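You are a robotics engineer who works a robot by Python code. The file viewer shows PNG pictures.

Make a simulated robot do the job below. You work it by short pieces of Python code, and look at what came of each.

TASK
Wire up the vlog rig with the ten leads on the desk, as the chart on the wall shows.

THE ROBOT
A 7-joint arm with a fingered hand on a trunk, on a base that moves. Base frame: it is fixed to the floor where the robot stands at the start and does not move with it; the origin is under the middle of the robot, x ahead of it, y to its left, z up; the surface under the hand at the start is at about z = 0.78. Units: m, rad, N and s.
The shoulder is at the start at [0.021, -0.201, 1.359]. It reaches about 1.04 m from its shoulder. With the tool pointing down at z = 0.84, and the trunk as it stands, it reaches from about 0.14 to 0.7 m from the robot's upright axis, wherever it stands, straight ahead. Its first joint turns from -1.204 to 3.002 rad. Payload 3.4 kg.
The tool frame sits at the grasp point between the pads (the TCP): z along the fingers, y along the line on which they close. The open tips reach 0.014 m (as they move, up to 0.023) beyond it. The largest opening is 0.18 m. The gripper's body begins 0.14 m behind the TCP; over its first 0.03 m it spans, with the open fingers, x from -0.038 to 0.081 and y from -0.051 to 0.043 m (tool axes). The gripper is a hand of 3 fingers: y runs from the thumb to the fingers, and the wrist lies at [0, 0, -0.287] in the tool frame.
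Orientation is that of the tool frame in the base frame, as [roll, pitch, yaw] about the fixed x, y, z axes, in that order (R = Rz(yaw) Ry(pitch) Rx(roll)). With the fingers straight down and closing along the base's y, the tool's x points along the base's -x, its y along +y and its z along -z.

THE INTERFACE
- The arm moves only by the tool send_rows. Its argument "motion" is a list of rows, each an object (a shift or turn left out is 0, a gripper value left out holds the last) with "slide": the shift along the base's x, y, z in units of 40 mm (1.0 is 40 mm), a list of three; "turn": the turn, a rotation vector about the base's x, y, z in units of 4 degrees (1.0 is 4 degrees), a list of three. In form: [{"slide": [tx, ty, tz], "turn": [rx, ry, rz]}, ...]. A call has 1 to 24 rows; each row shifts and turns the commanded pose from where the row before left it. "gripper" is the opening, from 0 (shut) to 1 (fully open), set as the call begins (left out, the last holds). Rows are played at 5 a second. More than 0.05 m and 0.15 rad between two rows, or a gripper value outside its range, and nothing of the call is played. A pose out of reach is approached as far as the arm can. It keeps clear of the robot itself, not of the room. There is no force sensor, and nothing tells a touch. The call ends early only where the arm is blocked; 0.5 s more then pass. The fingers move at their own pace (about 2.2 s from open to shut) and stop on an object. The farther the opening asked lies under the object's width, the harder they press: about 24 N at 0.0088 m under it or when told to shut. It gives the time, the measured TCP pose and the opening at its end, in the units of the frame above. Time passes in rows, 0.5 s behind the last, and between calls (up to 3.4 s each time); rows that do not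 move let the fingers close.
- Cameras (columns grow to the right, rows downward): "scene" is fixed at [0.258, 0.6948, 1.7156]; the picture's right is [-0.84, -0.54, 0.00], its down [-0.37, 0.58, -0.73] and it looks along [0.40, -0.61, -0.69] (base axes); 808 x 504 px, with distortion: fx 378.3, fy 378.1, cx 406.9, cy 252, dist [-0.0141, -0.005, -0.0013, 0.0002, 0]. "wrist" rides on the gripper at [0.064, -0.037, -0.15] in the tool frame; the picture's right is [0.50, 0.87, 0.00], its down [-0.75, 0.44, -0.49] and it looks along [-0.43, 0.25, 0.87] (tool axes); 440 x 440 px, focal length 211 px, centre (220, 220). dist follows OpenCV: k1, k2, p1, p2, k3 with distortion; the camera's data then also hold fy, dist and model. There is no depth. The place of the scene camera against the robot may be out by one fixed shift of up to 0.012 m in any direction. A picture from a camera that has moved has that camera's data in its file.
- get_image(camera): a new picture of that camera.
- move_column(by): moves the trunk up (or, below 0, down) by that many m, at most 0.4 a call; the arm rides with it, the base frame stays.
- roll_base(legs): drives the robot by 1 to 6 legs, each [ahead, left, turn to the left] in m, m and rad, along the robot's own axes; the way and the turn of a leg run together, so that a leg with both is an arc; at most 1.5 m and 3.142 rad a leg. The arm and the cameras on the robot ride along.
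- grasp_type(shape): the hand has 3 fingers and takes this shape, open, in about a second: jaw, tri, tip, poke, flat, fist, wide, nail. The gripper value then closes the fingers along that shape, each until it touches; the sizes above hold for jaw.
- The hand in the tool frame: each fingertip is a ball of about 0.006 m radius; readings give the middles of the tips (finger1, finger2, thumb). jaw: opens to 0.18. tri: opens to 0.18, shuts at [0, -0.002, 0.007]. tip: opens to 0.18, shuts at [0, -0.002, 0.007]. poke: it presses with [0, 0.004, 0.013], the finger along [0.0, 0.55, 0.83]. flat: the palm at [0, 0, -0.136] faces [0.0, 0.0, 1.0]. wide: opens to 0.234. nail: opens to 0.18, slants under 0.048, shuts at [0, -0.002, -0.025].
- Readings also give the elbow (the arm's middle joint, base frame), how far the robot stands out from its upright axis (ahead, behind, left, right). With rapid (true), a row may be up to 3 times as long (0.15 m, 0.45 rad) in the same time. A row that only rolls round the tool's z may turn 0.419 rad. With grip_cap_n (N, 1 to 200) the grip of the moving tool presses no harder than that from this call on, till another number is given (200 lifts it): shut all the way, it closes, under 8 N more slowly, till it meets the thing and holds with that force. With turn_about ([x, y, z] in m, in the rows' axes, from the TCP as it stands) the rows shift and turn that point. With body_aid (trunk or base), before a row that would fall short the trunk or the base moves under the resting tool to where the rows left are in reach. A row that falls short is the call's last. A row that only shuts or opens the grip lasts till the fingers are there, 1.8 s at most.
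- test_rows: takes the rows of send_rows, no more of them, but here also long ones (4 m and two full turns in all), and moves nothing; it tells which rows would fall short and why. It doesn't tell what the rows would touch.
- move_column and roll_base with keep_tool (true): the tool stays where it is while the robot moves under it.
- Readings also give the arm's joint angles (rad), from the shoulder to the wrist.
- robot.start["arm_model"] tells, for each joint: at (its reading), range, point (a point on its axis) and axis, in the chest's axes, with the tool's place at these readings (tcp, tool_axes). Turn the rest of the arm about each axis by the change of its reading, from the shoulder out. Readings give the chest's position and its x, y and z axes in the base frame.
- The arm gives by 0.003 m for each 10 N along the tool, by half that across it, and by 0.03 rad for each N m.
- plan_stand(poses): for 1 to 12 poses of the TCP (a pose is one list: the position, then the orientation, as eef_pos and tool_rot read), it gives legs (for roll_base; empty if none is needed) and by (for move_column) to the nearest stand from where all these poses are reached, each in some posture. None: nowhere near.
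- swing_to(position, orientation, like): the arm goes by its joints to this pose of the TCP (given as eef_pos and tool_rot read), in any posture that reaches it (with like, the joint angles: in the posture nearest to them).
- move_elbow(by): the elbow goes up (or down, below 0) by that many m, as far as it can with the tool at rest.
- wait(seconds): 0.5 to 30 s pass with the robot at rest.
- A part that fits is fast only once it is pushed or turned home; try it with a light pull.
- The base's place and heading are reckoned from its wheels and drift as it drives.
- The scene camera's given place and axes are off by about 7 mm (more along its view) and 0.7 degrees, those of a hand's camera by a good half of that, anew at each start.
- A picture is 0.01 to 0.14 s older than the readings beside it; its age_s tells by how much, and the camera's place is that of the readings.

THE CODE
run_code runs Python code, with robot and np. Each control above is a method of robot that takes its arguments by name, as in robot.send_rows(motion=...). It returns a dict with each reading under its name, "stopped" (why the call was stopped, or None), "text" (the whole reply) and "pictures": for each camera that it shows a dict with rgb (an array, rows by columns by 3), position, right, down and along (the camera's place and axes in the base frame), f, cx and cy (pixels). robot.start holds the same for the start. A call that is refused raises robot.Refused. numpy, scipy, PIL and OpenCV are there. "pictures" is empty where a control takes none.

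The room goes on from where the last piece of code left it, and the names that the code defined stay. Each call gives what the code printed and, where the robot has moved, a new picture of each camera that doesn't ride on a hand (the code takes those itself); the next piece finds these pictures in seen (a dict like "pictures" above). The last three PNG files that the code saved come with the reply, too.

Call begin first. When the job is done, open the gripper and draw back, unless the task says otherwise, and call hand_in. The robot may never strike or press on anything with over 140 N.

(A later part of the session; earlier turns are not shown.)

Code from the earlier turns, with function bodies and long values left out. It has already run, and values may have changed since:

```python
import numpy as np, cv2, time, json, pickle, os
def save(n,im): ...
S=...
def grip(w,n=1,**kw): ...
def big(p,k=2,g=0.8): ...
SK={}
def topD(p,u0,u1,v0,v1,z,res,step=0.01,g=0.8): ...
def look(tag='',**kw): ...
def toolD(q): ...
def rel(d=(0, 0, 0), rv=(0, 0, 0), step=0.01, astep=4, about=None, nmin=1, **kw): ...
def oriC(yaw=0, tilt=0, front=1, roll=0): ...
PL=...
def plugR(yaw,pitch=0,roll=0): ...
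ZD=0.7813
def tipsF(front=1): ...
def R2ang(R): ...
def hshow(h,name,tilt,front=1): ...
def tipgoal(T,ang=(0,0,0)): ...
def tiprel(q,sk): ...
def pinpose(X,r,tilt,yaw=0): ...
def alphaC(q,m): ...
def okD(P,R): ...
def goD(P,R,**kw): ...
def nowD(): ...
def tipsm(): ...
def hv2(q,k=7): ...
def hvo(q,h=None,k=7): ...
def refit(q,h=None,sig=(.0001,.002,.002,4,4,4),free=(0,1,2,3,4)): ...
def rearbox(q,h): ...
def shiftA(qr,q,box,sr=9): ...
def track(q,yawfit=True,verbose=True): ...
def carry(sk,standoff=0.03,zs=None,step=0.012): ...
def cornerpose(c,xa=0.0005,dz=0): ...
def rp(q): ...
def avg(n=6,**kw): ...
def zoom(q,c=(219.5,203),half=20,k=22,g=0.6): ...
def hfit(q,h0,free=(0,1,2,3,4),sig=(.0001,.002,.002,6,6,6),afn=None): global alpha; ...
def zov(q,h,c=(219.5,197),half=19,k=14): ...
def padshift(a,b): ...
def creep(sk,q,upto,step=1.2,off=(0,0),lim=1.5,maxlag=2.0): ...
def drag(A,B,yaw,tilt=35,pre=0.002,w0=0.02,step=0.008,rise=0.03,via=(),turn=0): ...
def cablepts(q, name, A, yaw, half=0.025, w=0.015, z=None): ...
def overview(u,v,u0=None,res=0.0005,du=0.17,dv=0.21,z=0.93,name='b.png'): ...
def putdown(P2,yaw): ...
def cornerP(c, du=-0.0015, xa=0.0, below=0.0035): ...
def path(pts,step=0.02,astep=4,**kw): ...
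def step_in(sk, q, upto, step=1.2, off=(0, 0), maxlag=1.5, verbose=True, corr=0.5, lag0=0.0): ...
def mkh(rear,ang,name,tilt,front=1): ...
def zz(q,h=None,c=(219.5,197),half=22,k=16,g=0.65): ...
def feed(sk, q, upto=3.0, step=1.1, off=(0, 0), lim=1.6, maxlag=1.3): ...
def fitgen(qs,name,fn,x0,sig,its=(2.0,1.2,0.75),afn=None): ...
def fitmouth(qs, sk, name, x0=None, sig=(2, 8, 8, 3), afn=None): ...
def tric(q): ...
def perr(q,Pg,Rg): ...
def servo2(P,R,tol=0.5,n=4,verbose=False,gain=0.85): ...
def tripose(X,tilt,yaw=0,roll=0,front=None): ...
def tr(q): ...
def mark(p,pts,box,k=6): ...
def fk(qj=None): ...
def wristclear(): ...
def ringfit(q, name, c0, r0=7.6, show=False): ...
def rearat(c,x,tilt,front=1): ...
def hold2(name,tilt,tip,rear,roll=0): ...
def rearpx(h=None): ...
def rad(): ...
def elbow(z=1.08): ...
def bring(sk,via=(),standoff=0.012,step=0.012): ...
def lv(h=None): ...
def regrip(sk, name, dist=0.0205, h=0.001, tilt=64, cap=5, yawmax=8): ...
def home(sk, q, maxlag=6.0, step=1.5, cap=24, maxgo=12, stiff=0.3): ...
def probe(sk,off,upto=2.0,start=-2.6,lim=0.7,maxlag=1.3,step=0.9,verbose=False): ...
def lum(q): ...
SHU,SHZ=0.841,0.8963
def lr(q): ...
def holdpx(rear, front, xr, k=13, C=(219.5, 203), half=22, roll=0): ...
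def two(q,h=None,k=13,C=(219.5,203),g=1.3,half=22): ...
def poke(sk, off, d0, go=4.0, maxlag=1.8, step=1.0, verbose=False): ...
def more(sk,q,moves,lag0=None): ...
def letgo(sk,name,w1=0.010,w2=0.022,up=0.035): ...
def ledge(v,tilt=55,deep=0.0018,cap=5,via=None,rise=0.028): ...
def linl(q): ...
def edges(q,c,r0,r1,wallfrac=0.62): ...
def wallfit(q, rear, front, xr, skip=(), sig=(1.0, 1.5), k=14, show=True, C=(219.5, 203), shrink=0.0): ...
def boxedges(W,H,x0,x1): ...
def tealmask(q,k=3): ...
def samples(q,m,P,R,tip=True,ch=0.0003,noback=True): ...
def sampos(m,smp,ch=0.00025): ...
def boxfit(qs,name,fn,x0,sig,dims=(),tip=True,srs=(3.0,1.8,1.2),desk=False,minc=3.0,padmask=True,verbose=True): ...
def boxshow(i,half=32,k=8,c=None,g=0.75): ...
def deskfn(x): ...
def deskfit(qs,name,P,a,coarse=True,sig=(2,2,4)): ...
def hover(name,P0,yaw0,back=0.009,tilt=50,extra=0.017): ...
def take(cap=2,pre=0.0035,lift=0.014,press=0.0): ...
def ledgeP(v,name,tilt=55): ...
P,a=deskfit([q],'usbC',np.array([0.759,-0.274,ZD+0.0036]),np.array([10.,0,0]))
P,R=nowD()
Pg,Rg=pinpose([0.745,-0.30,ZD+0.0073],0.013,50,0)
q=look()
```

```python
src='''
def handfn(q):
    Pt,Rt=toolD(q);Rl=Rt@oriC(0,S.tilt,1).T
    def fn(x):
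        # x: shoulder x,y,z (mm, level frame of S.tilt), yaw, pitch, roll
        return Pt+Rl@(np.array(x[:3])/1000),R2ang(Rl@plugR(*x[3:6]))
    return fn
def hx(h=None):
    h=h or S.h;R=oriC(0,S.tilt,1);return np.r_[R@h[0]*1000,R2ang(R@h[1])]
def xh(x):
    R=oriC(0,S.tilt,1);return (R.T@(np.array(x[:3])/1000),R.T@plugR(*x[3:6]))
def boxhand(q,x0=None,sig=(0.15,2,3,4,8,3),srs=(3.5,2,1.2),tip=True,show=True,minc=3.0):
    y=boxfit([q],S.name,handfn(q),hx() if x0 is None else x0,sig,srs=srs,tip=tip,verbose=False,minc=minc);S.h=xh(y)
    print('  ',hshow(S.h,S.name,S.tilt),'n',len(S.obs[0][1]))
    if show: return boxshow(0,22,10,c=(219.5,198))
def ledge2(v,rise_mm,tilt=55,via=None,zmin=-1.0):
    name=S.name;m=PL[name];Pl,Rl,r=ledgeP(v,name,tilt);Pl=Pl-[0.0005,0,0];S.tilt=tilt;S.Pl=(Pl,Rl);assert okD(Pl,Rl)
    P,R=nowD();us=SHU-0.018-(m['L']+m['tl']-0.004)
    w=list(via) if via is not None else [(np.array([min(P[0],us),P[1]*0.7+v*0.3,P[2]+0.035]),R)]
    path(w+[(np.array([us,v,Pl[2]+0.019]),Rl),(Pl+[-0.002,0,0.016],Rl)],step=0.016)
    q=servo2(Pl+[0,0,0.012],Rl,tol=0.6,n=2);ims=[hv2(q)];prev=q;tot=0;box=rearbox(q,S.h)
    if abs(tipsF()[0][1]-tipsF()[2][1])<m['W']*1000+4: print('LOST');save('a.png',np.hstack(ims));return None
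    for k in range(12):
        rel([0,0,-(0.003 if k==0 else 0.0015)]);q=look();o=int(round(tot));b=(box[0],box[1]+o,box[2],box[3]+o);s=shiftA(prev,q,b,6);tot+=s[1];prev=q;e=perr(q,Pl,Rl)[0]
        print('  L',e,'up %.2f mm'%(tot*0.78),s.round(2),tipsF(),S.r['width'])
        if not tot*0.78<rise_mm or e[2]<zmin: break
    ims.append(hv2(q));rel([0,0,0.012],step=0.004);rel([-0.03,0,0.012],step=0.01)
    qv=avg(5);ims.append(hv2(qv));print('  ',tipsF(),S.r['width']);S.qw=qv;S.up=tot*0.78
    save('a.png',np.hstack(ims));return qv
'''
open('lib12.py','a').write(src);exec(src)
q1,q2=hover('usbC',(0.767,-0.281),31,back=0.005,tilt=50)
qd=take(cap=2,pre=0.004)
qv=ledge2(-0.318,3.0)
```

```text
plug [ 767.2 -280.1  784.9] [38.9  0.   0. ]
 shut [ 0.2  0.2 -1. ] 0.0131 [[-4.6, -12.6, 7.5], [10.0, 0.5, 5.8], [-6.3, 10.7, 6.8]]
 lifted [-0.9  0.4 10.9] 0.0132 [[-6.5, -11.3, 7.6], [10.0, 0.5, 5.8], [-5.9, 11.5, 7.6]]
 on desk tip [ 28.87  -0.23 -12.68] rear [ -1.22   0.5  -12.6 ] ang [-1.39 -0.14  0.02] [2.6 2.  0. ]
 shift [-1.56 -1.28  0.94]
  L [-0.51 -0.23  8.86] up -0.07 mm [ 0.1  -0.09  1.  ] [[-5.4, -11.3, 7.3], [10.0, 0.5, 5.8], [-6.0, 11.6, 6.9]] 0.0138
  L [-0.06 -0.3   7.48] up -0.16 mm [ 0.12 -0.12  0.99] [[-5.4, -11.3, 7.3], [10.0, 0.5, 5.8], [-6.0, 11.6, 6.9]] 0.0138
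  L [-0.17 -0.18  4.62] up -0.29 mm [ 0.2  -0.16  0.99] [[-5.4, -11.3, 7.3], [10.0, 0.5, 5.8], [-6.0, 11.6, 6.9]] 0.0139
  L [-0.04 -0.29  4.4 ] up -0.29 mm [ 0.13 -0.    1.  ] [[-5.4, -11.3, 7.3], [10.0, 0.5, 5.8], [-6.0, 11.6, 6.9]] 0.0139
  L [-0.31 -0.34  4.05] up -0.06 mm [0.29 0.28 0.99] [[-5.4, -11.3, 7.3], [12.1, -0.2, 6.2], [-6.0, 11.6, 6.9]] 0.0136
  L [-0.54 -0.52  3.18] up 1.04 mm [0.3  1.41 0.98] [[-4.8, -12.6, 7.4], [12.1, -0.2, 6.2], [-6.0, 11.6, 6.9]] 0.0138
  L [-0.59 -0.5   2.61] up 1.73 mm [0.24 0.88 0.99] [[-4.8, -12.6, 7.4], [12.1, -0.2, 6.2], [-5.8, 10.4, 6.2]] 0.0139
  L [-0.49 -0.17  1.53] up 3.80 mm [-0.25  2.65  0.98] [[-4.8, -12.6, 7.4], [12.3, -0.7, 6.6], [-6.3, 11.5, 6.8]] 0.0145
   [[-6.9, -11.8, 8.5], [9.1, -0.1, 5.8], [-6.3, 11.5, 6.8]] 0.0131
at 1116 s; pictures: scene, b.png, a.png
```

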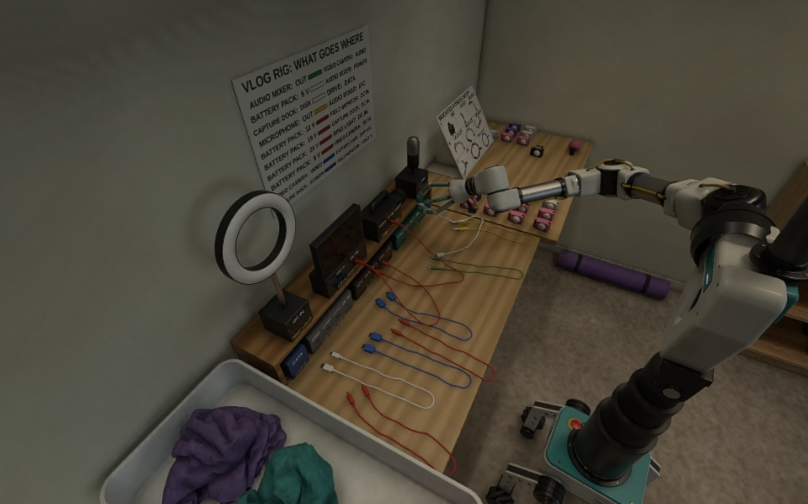

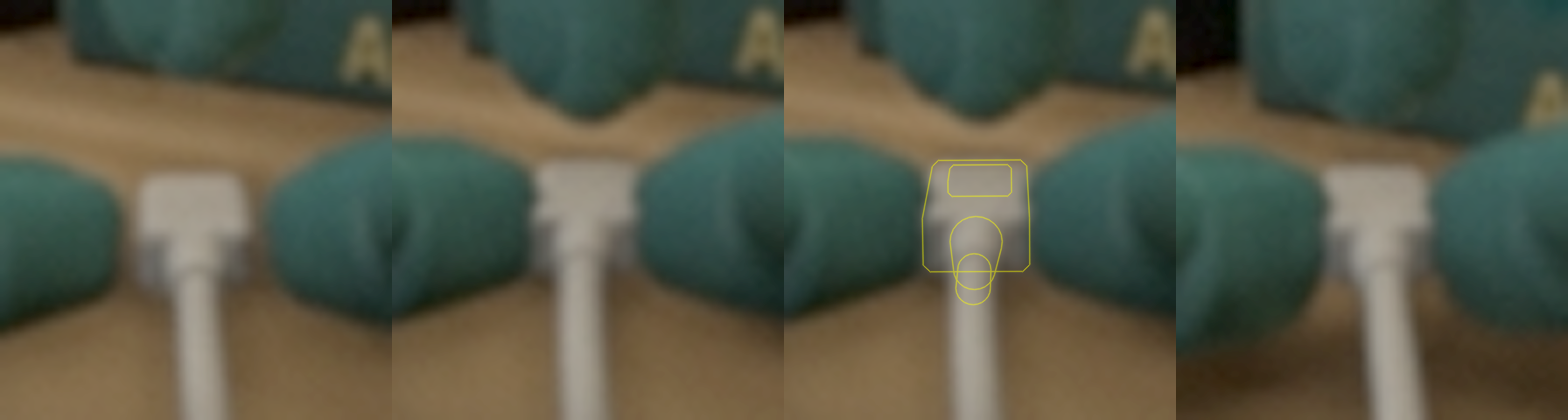

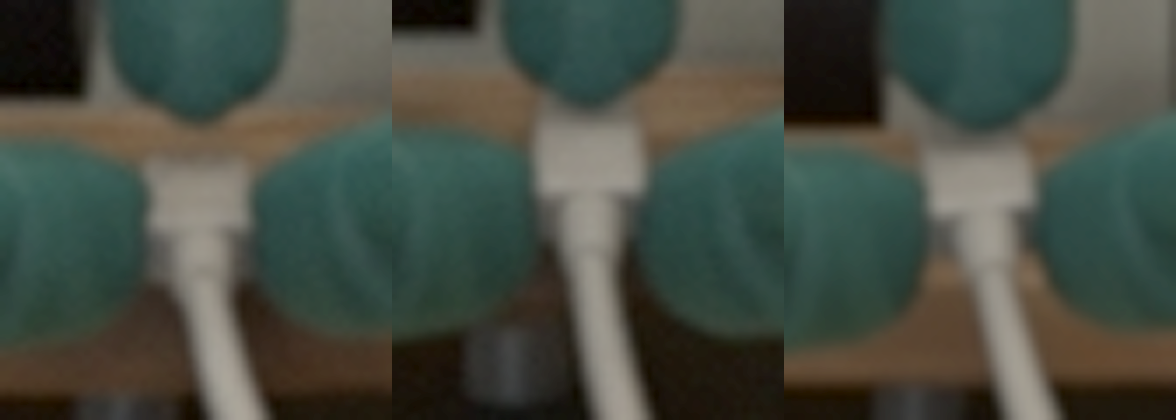

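```python
x0=np.array([20.5,-1,-7.5,1,6,0]);im1=boxhand(qv,x0,srs=(4,2.5,1.5,1.2))
sk='mix.POWER';P,R=nowD();Pg,Rg=tipgoal(SK[sk]+[-0.02,0,0]);print(R2ang(Rg@oriC(0,55,1).T))
qv2=bring(sk,via=[(Pg+[-0.015,-0.06,0.05],Rg)],standoff=0.012,step=0.016)
im2=boxhand(qv2)
save('a.png',np.hstack([im1,im2,zz(qv2,c=(219.5,198),k=10)]))
```

```text
tip [27.05  0.07 -8.33] rear [ -2.9   -0.3  -11.33] ang [ 0.7   5.71 -0.51] n 47
[-0.6537 -5.7144  0.4398]
  at [array([-13.17,  -0.36,   1.53]), array([-0.39, -0.37,  0.06])] [[-5.5, -10.8, 7.3], [9.1, -0.1, 5.8], [-6.3, 11.5, 6.8]] 0.0133
   tip [27.05 -0.55 -7.75] rear [ -2.9   -0.29 -10.76] ang [-0.51  5.76 -3.98] n 43
at 1118 s; pictures: scene, a.png
```

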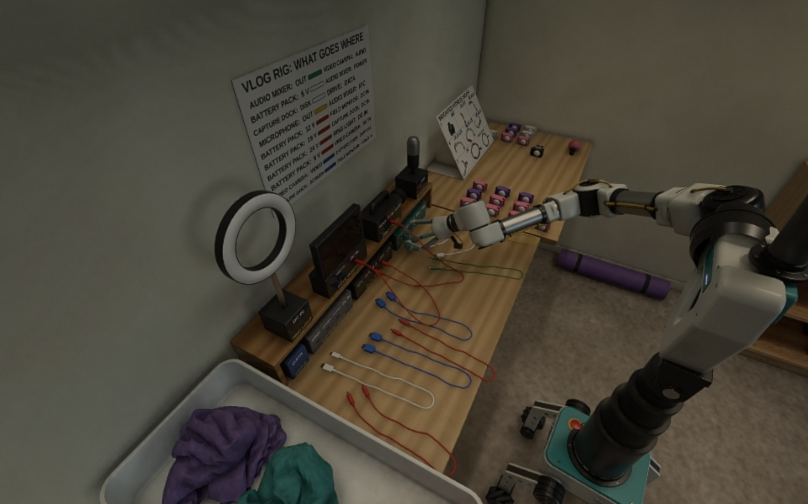

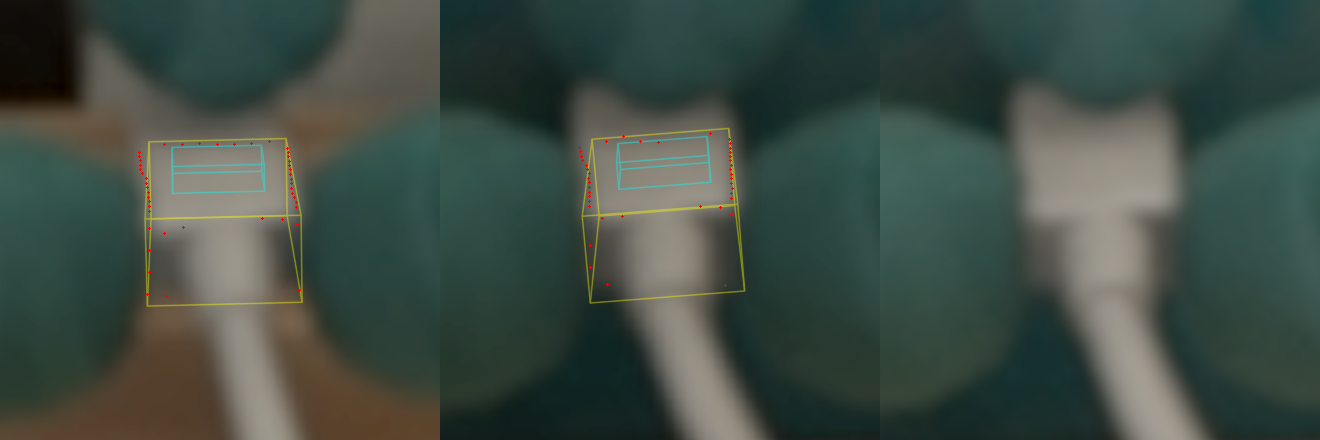

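```python
rel([-0.006,0,0]);grip(0.0,n=4,grip_cap_n=6);qv3=avg(8);print(tipsF(),S.r['width'])
def lin(q,pc=99):
    Y=linl(q);p=dict(q);p['rgb']=np.repeat((np.sqrt(Y/np.percentile(Y[180:226,197:243],pc))*255).clip(0,255)[...,None],3,2);return p
C2=(219.5,198)
save('a.png',np.hstack([zz(lin(qv2),c=C2,k=16,g=1.4),zz(lin(qv3),c=C2,k=16,g=1.4)]))
```

```text
[[-4.6, -10.8, 7.2], [8.2, 0.1, 6.5], [-6.3, 11.5, 6.8]] 0.0128
at 1120 s; pictures: scene, a.png
```

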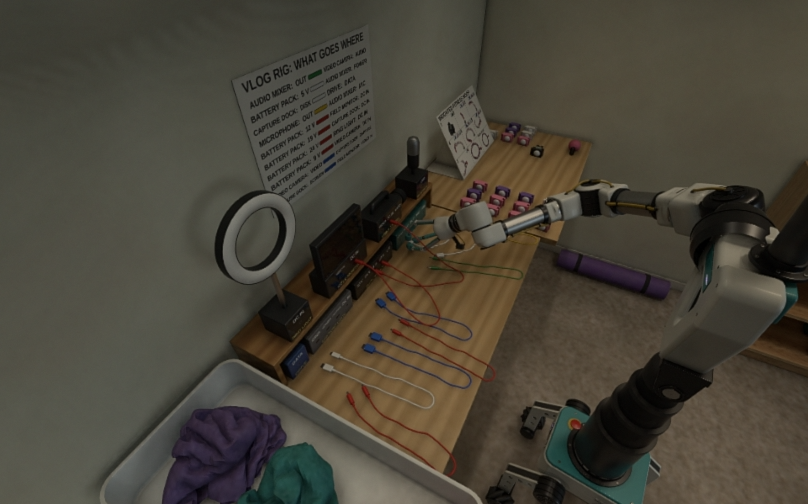

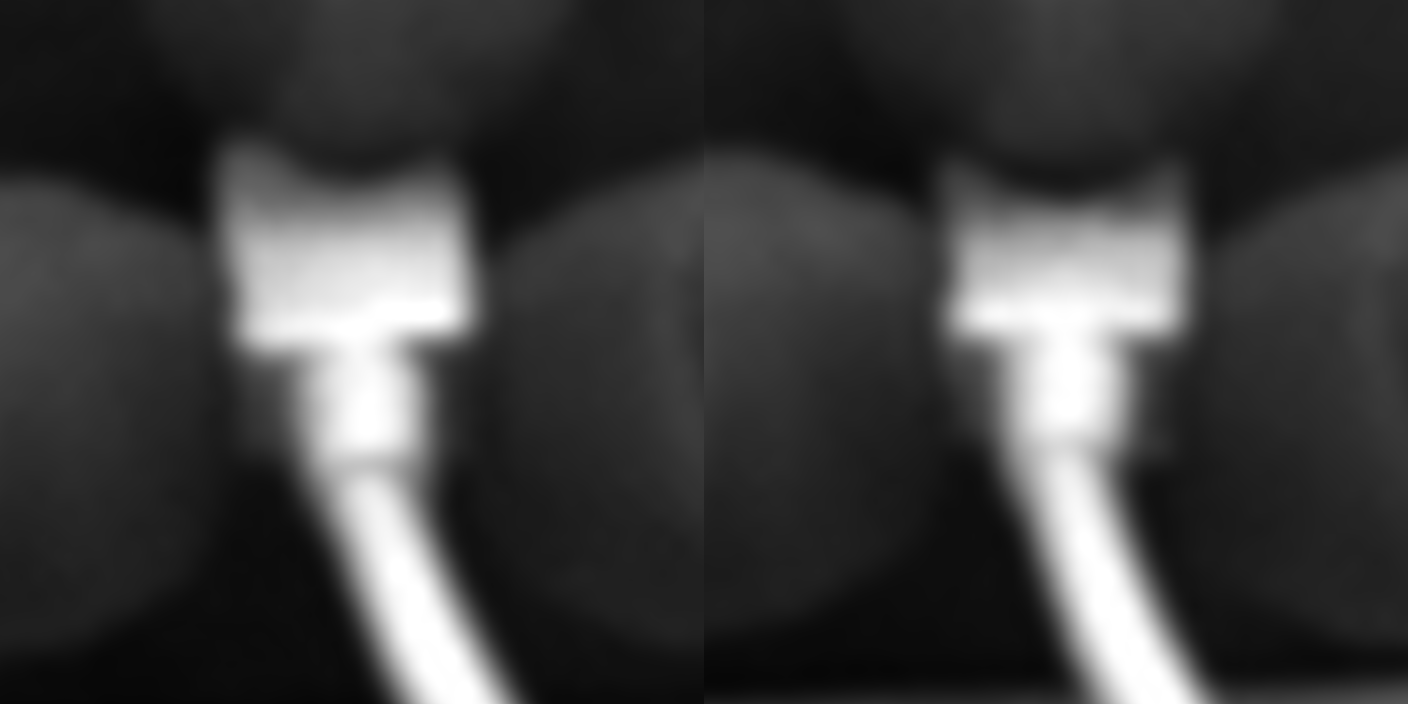

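```python
src='''
def edgepx(rear_top,front_top,xr,roll=0,k=16,C=(219.5,198),half=22):
    # middles of the top face's rear and front edges as read in the upright zoom picture
    n=2*half*k;f=lambda p:np.array([C[0]-half+(n-1-p[0])/k,C[1]-half+(n-1-p[1])/k]);m=PL[S.name];L=m['L']*1000;H=m['H']*1000
    r=rearat(f(rear_top),xr,S.tilt);fr=rearat(f(front_top),xr+L,S.tilt)
    for i in range(4): d=(fr-r)/np.linalg.norm(fr-r);fr=rearat(f(front_top),xr+(L-0.6)*d[0],S.tilt)
    up=np.array([0,0,1.])-d*d[2];up/=np.linalg.norm(up);r=r-up*(H/2-0.2)
    hold2(S.name,S.tilt,r+d*(L+m['tl']*1000),r,roll);print('  ',hshow(S.h,S.name,S.tilt))
'''
open('lib12.py','a').write(src);exec(src)
edgepx((363,337),(359,160),-3.5)
S.ang=(0,6,0);S.lag=0
q,d=poke(sk,(0,0),-4,go=7,maxlag=1.4)
save('a.png',np.hstack([zz(lin(S.pq[0]),S.h,c=C2,k=14,g=1.2),zz(lin(q),S.h,c=C2,k=14,g=1.2)]));print(tipsF())
```

```text
tip [26.52 -0.65 -3.12] rear [ -2.67  -0.58 -10.49] ang [-0.14 14.18 -0.  ]
 poke (0, 0) -> [-0.24 -0.41  0.91] lag 2.12 -3.9/0.8(0.0,-0.0) -2.4/0.3(0.2,-0.1) -2.4/1.3(0.1,-0.0) -1.5/1.4(0.5,-0.1) -0.5/1.4(0.3,-0.1) -0.2/2.1(0.4,-0.3)
[[-4.8, -10.4, 7.5], [6.2, 0.1, 4.8], [-5.7, 10.6, 7.3]]
at 1125 s; pictures: scene, a.png
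```

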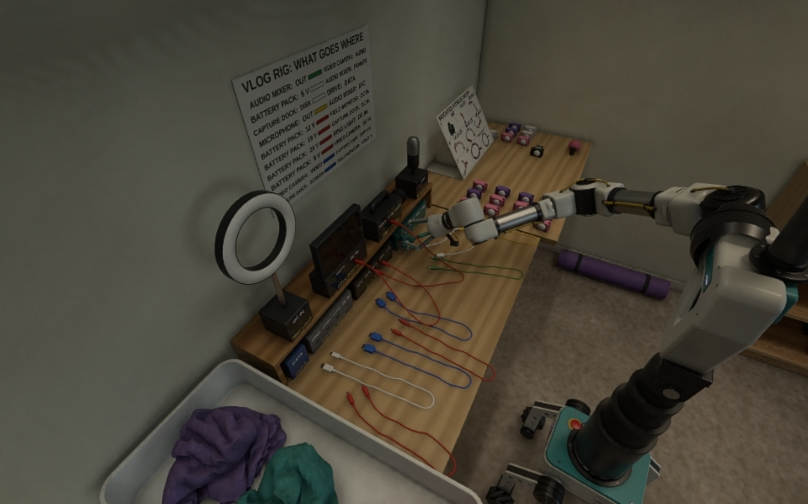

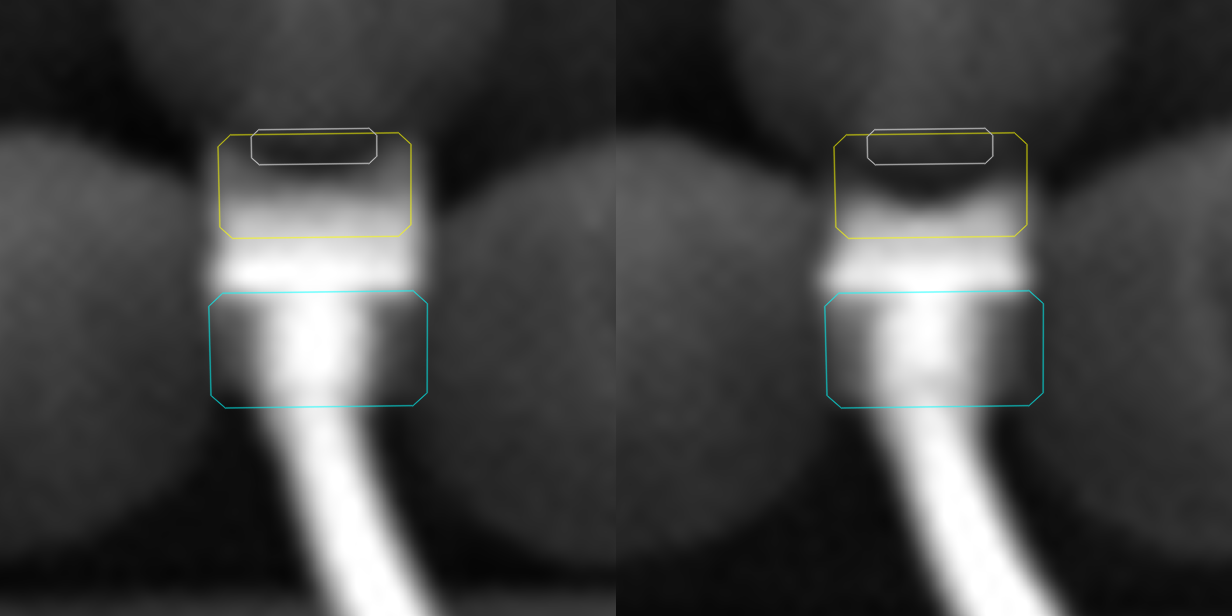

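```python
ps=S.pics[-7:]
for p in ps: print(p['r']['t'],np.round(tiprel(p['q'],sk)[0],2),(np.array(p['r']['fingertips'])[1]*1000).round(1),p['r']['width'],p['r']['chest position'])
save('a.png',np.hstack([zz(p,c=(219.5,201),k=8,half=16,g=0.6) for p in ps]));save('b.png',big(q,2)[::-1,::-1])
```

```text
1122.0 [-4.12 -0.12  0.19] [-7.5  4.3  4.7] 0.0128 [0.0198, -0.0049, 1.2172]
1122.3 [-3.93 -0.49  0.02] [-7.5  4.3  4.7] 0.0128 [0.0198, -0.005, 1.2172]
1123.1 [-2.43 -0.08 -0.6 ] [-7.5  4.3  4.7] 0.0121 [0.0197, -0.005, 1.2172]
1123.5 [-2.39 -0.19 -0.24] [-6.   4.1  4.3] 0.0117 [0.0197, -0.005, 1.2172]
1124.0 [-1.51 -0.03  0.57] [-6.   2.8  4.6] 0.0121 [0.0196, -0.005, 1.2172]
1124.7 [-0.51 -0.37  0.47] [-5.4  3.   4.8] 0.0119 [0.0193, -0.005, 1.2172]
1125.1 [-0.24 -0.41  0.91] [-5.4  3.   4.8] 0.0122 [0.0194, -0.0044, 1.2179]
at 1125 s; pictures: a.png, b.png
```

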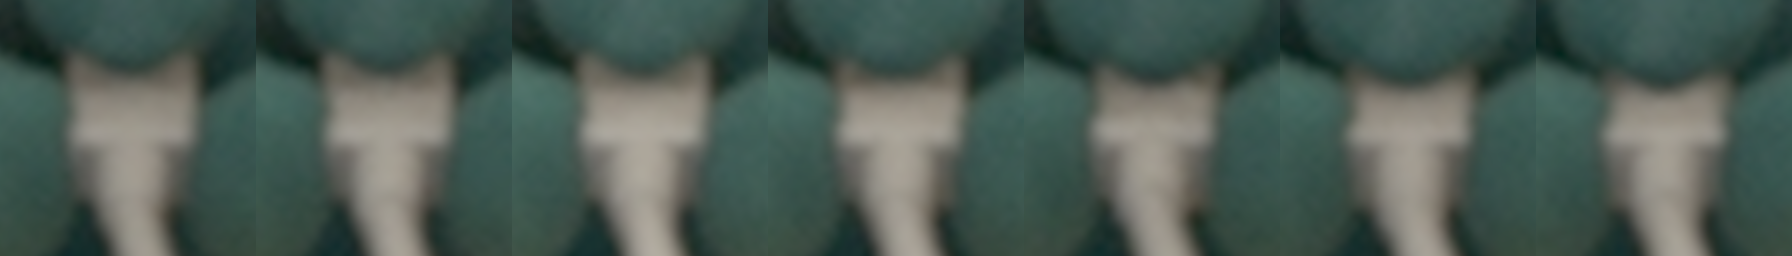

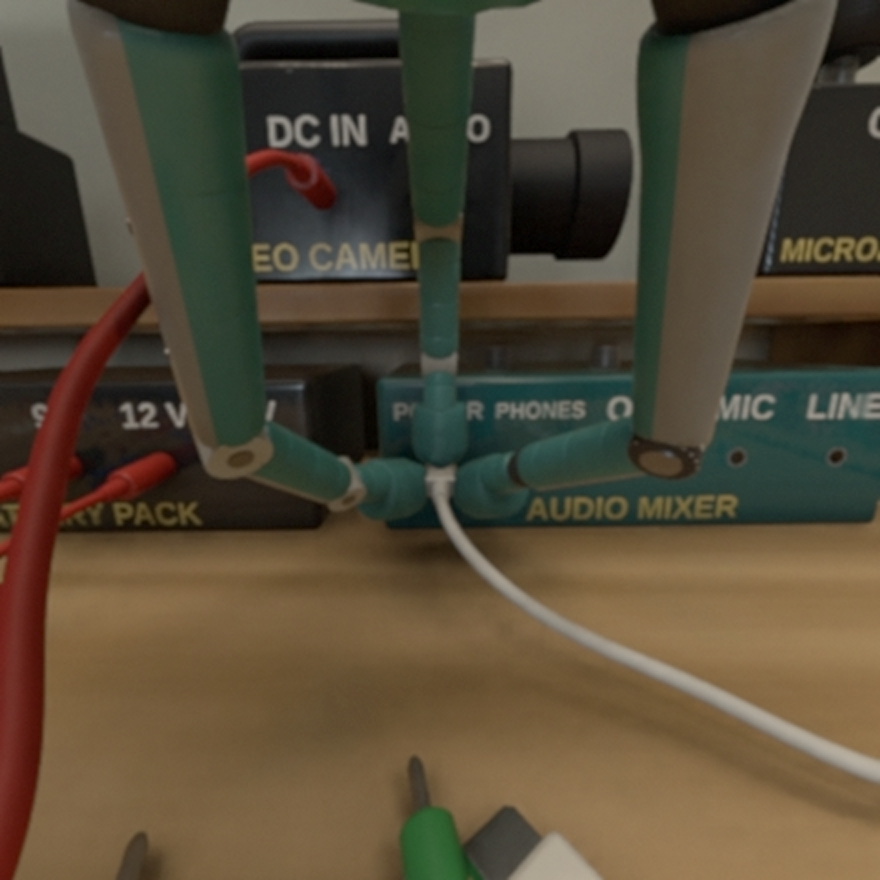

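```python
def pinw(q):
    P,R=toolD(q);t=np.array(S.r['fingertips']);return R@((t[0]+t[2])/2)
ims=[]
rel([-0.0013,0,0],(0,-5,0),about=pinw(q),astep=2);S.lag-=1.3;q=look();tr(q);ims.append(zz(q,c=(219.5,201),k=9,half=18,g=0.6))
grip(0.0,n=3,grip_cap_n=12);q=look();tr(q);ims.append(zz(q,c=(219.5,201),k=9,half=18,g=0.6))
for k in range(3):
    q=more(sk,q,[(1.3,0,0)]);ims.append(zz(q,c=(219.5,201),k=9,half=18,g=0.6))
print(tiprel(q,sk));save('a.png',np.hstack(ims))
```

```text
c [-21.7   1.1   2.8] [ 0.4 -3.2 -0. ] [[-2.7, -9.7, 7.1], [7.2, -0.0, 5.5], [-6.8, 12.0, 6.8]] 0.0122 14
  c [-21.7   1.1   3.4] [ 0.4 -3.1  0. ] [[-2.7, -9.7, 7.1], [4.2, -0.1, 4.3], [-5.6, 9.9, 6.9]] 0.0109 14
   push [-21.15   0.89   3.36] lag 1.55 adv 0.56 [[-2.7, -9.7, 7.1], [3.4, -0.6, 4.4], [-5.6, 9.9, 6.9]] 14
   push [-20.43   1.17   3.8 ] lag 2.13 adv 0.72 [[-4.0, -10.3, 7.0], [2.0, 0.8, 3.2], [-5.1, 10.2, 6.2]] 15
   push [-19.94   1.35   3.54] lag 2.95 adv 0.48 [[-4.0, -10.3, 7.0], [2.0, 0.8, 3.2], [-6.5, 10.5, 6.9]] 12
(array([1.2527, 0.8383, 2.9778]), array([ 0.2512, 11.005 , -0.0201]))
at 1129 s; pictures: scene, a.png
```

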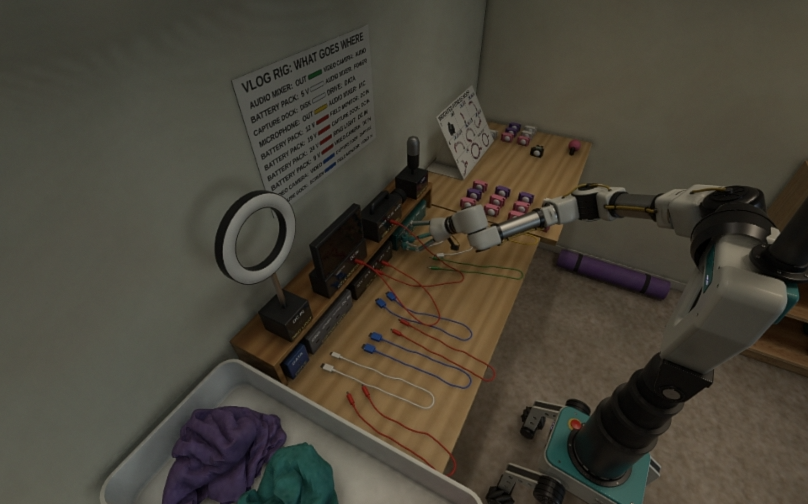

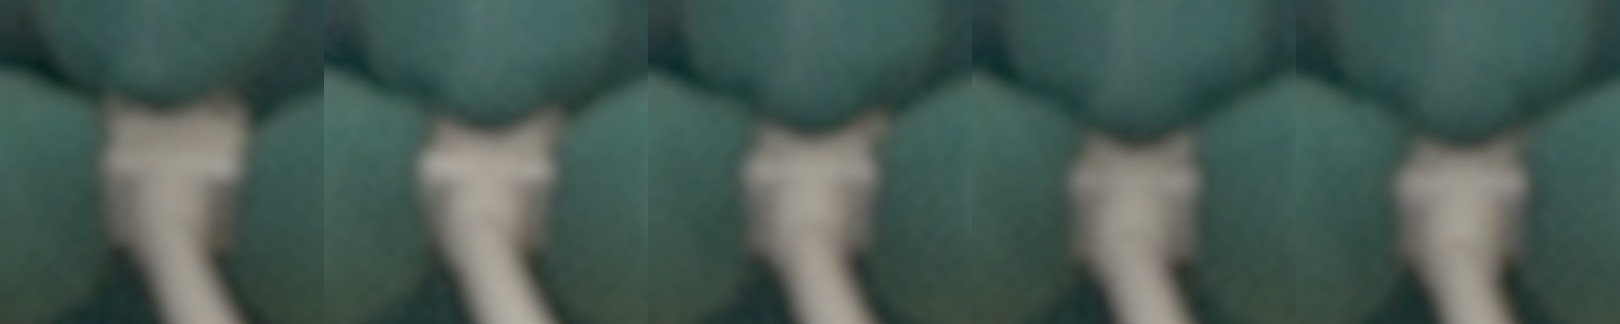

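```python
def rearw(q,p,k,C,half,xr=-2.0,dz=0):
    n=2*half*k;uv=np.array([C[0]-half+(n-1-p[0])/k,C[1]-half+(n-1-p[1])/k]);P,R=toolD(q);r=rearat(uv,xr,S.tilt)/1000
    return ((P+R@oriC(0,S.tilt,1).T@r-SK[sk])*1000-[0,0,dz]).round(2)
print(rearw(q,(1463-1296,193),9,(219.5,201),18,dz=3.4))
q=more(sk,q,[(1.3,-0.4,0),(1.3,0,0)]);print(rearw(q,(1463-1296,193),9,(219.5,201),18,dz=3.4))
save('a.png',np.hstack([ims[-1],zz(q,c=(219.5,201),k=9,half=18,g=0.6)]))
```

```text
[-27.53   0.79  -4.36]
   push [-18.92   1.21   3.57] lag 3.23 adv 1.02 [[-4.9, -9.7, 6.6], [2.0, 0.8, 3.2], [-6.5, 10.5, 6.9]] 12
   push [-18.34   1.27   3.45] lag 3.95 adv 0.58 [[-4.9, -9.7, 6.6], [2.0, 0.8, 3.2], [-6.5, 10.5, 6.9]] 14
[-25.93   0.69  -4.45]
at 1130 s; pictures: scene, a.png
```

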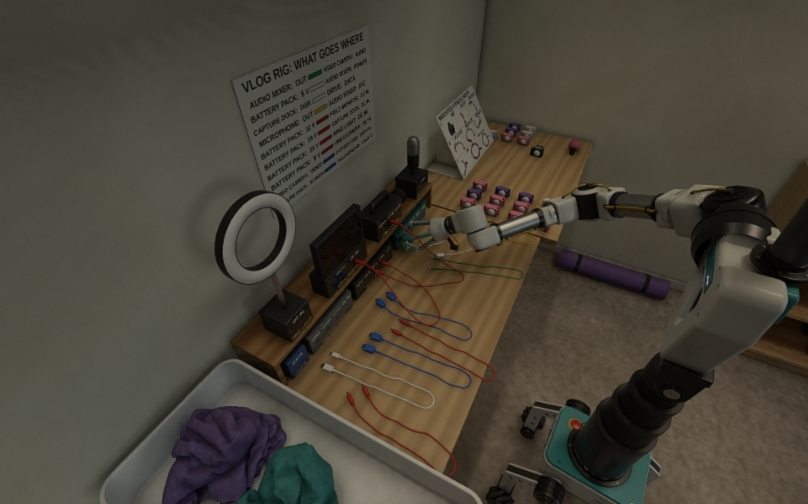

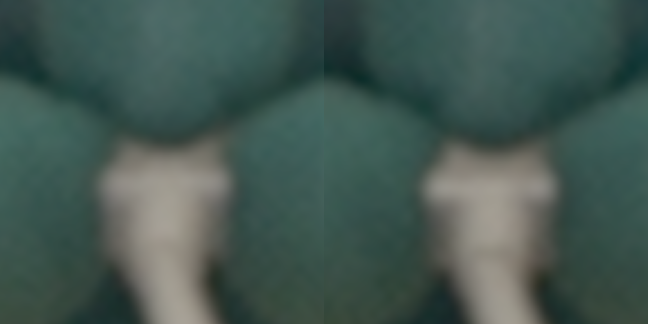

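```python
ims=[]
for mv in ([(-2.0,-0.3,2.2)],[(0,0,2.2)],[(1.3,0,0.5),(1.3,0,0)]):
    q=more(sk,q,mv);ims.append(zz(q,c=(219.5,201),k=9,half=18,g=0.6))
save('a.png',np.hstack(ims))
```

```text
push [-18.39   0.82   5.1 ] lag 1.99 adv -0.04 [[-4.9, -9.7, 6.6], [2.0, 0.8, 3.2], [-6.4, 10.4, 6.1]] 12
   push [-18.11   1.12   6.61] lag 1.71 adv 0.28 [[-3.0, -9.7, 6.1], [2.0, 0.8, 3.2], [-5.9, 9.1, 5.9]] 12
   push [-17.86   0.63   7.72] lag 2.76 adv 0.25 [[-3.0, -9.7, 6.1], [2.0, -0.6, 3.9], [-5.9, 9.1, 5.9]] 13
   push [-17.37   0.83   7.56] lag 3.58 adv 0.48 [[-4.1, -9.4, 7.6], [2.0, -0.6, 3.9], [-5.8, 10.0, 6.2]] 12
at 1133 s; pictures: scene, a.png
```

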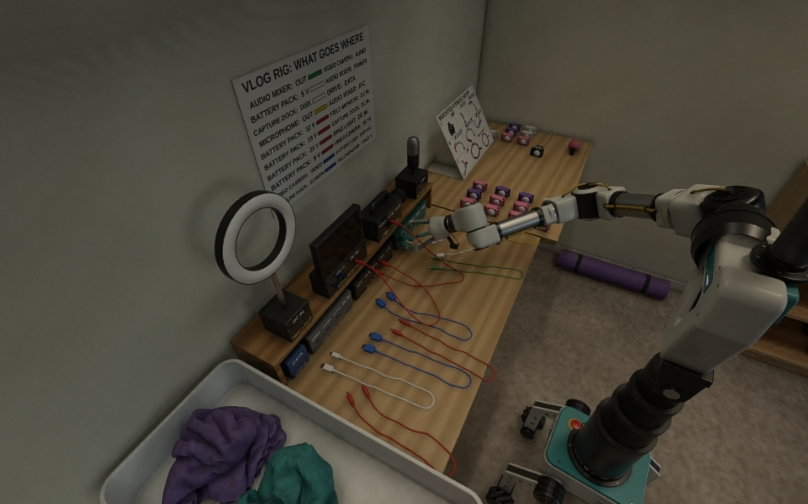

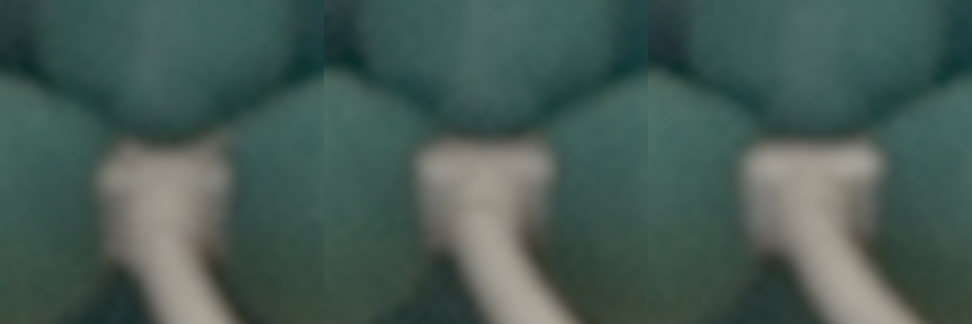

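```python
import glob
import re
src={}
for f in sorted(glob.glob('lib*.py'),key=lambda s:int(''.join(c for c in s if c.isdigit()))):
    t=open(f).read()
    import ast
    for n in ast.parse(t).body:
        if isinstance(n,ast.FunctionDef): src[n.name]=ast.get_source_segment(t,n)
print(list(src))
def ps(*ns):
    for n in ns: print(src.get(n,'## '+n+' not in files'))
ps('tric','tr','rearw','hshow','tiprel','tipgoal','align','bring','feed','step_in','poke','home','more','letgo','inspect','gapview','rel','servo2','perr')
```

```text
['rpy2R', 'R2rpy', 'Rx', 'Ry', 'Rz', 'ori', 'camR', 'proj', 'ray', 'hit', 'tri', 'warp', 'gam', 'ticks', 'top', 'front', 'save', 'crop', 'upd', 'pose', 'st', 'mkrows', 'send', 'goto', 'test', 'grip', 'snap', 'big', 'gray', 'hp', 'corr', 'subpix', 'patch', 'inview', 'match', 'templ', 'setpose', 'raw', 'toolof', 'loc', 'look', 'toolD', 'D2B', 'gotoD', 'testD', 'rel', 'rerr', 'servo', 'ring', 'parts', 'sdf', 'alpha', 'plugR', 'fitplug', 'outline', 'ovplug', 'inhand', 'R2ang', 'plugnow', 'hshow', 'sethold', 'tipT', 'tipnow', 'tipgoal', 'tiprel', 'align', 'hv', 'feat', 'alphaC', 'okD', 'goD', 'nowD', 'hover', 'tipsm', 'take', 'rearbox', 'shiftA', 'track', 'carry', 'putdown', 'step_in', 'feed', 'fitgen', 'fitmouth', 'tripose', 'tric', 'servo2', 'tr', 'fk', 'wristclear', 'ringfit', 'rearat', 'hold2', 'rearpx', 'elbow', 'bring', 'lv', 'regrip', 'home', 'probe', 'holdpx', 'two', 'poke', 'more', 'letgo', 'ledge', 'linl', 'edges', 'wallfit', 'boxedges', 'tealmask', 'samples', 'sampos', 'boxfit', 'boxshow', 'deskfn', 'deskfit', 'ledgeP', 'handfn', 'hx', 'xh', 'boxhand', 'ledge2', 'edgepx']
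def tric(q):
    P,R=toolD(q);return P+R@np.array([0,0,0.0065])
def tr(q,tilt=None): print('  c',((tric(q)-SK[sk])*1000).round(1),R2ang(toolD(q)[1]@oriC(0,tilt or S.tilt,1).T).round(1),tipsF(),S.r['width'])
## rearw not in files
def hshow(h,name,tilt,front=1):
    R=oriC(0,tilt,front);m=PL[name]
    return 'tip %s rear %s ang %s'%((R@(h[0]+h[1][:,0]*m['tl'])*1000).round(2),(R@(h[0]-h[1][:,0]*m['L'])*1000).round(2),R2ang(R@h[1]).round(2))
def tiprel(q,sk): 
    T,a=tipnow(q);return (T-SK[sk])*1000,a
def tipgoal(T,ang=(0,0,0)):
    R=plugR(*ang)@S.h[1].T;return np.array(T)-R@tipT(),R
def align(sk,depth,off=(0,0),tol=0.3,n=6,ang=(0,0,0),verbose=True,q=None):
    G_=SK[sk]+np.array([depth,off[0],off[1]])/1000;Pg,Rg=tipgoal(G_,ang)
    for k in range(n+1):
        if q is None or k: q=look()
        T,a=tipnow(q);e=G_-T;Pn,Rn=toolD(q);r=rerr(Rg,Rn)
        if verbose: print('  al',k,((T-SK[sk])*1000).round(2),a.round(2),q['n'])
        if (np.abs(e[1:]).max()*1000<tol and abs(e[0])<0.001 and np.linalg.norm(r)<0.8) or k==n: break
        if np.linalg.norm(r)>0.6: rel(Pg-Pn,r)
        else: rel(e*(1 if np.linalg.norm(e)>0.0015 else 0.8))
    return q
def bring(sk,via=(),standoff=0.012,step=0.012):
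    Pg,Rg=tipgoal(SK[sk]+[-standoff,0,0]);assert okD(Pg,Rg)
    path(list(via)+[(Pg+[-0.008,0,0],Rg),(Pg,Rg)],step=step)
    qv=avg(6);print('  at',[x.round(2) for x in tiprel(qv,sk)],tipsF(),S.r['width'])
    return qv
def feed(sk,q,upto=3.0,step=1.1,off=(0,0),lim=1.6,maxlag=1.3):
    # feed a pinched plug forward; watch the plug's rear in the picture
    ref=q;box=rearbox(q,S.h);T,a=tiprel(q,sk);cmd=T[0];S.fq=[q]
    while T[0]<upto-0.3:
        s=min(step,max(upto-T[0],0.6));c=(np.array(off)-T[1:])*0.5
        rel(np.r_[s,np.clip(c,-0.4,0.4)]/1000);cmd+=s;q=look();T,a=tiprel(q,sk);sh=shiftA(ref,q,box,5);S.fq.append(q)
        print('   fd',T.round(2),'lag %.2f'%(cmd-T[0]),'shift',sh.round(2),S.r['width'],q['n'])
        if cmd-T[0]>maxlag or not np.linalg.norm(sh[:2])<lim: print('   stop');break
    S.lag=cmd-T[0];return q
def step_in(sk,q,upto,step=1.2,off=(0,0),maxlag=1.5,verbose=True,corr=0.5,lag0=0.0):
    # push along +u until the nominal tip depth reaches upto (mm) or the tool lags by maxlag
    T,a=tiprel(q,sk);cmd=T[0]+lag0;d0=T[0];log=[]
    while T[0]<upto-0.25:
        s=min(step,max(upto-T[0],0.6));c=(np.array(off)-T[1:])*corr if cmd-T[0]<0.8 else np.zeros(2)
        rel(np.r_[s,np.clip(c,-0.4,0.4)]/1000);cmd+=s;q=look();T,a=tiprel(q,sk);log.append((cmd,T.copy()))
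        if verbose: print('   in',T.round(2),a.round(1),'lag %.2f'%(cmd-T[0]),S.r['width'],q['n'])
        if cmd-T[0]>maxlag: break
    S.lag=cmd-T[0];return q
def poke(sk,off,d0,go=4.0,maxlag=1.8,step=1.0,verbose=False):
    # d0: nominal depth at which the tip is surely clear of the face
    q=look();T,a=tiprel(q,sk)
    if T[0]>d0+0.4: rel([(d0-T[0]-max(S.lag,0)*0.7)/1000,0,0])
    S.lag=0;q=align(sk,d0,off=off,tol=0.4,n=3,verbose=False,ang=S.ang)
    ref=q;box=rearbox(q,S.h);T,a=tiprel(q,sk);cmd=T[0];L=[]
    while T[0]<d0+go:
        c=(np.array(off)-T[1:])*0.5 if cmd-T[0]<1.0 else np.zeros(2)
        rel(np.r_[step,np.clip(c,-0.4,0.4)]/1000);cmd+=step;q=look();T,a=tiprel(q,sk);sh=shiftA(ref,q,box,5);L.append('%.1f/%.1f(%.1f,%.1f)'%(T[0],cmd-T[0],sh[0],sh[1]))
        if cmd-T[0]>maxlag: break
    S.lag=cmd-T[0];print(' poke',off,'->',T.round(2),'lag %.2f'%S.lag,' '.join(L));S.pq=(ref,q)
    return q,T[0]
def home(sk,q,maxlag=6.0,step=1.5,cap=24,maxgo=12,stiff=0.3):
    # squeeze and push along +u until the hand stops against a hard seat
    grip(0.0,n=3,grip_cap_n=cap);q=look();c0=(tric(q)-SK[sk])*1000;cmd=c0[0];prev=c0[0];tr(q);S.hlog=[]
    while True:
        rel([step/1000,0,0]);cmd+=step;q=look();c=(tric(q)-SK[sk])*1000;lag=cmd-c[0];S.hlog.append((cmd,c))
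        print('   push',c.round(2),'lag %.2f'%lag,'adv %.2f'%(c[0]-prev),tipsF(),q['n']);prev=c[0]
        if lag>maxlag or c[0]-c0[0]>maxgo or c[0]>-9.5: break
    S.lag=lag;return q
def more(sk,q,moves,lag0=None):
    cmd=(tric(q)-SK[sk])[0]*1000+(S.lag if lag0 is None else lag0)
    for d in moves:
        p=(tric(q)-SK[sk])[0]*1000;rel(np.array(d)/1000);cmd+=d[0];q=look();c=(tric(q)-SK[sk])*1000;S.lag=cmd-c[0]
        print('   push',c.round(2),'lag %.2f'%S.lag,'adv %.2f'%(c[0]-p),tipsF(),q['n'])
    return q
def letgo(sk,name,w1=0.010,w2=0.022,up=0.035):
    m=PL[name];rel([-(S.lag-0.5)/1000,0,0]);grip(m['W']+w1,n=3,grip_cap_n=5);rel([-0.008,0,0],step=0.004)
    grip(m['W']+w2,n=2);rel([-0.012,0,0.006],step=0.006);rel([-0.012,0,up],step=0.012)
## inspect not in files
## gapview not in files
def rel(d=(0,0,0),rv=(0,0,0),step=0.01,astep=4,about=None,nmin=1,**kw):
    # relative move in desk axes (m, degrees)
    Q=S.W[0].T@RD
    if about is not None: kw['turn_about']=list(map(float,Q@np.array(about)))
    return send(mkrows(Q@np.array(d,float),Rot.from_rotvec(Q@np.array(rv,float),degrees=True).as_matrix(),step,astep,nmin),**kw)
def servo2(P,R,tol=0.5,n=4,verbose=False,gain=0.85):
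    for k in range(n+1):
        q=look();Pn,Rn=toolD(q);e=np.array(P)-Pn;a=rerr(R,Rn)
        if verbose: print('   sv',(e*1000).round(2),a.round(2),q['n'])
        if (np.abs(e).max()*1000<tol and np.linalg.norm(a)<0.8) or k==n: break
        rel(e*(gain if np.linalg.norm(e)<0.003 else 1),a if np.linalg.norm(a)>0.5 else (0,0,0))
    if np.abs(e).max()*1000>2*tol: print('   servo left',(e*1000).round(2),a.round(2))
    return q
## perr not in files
at 1133 s; pictures: none, as the robot has not moved
```

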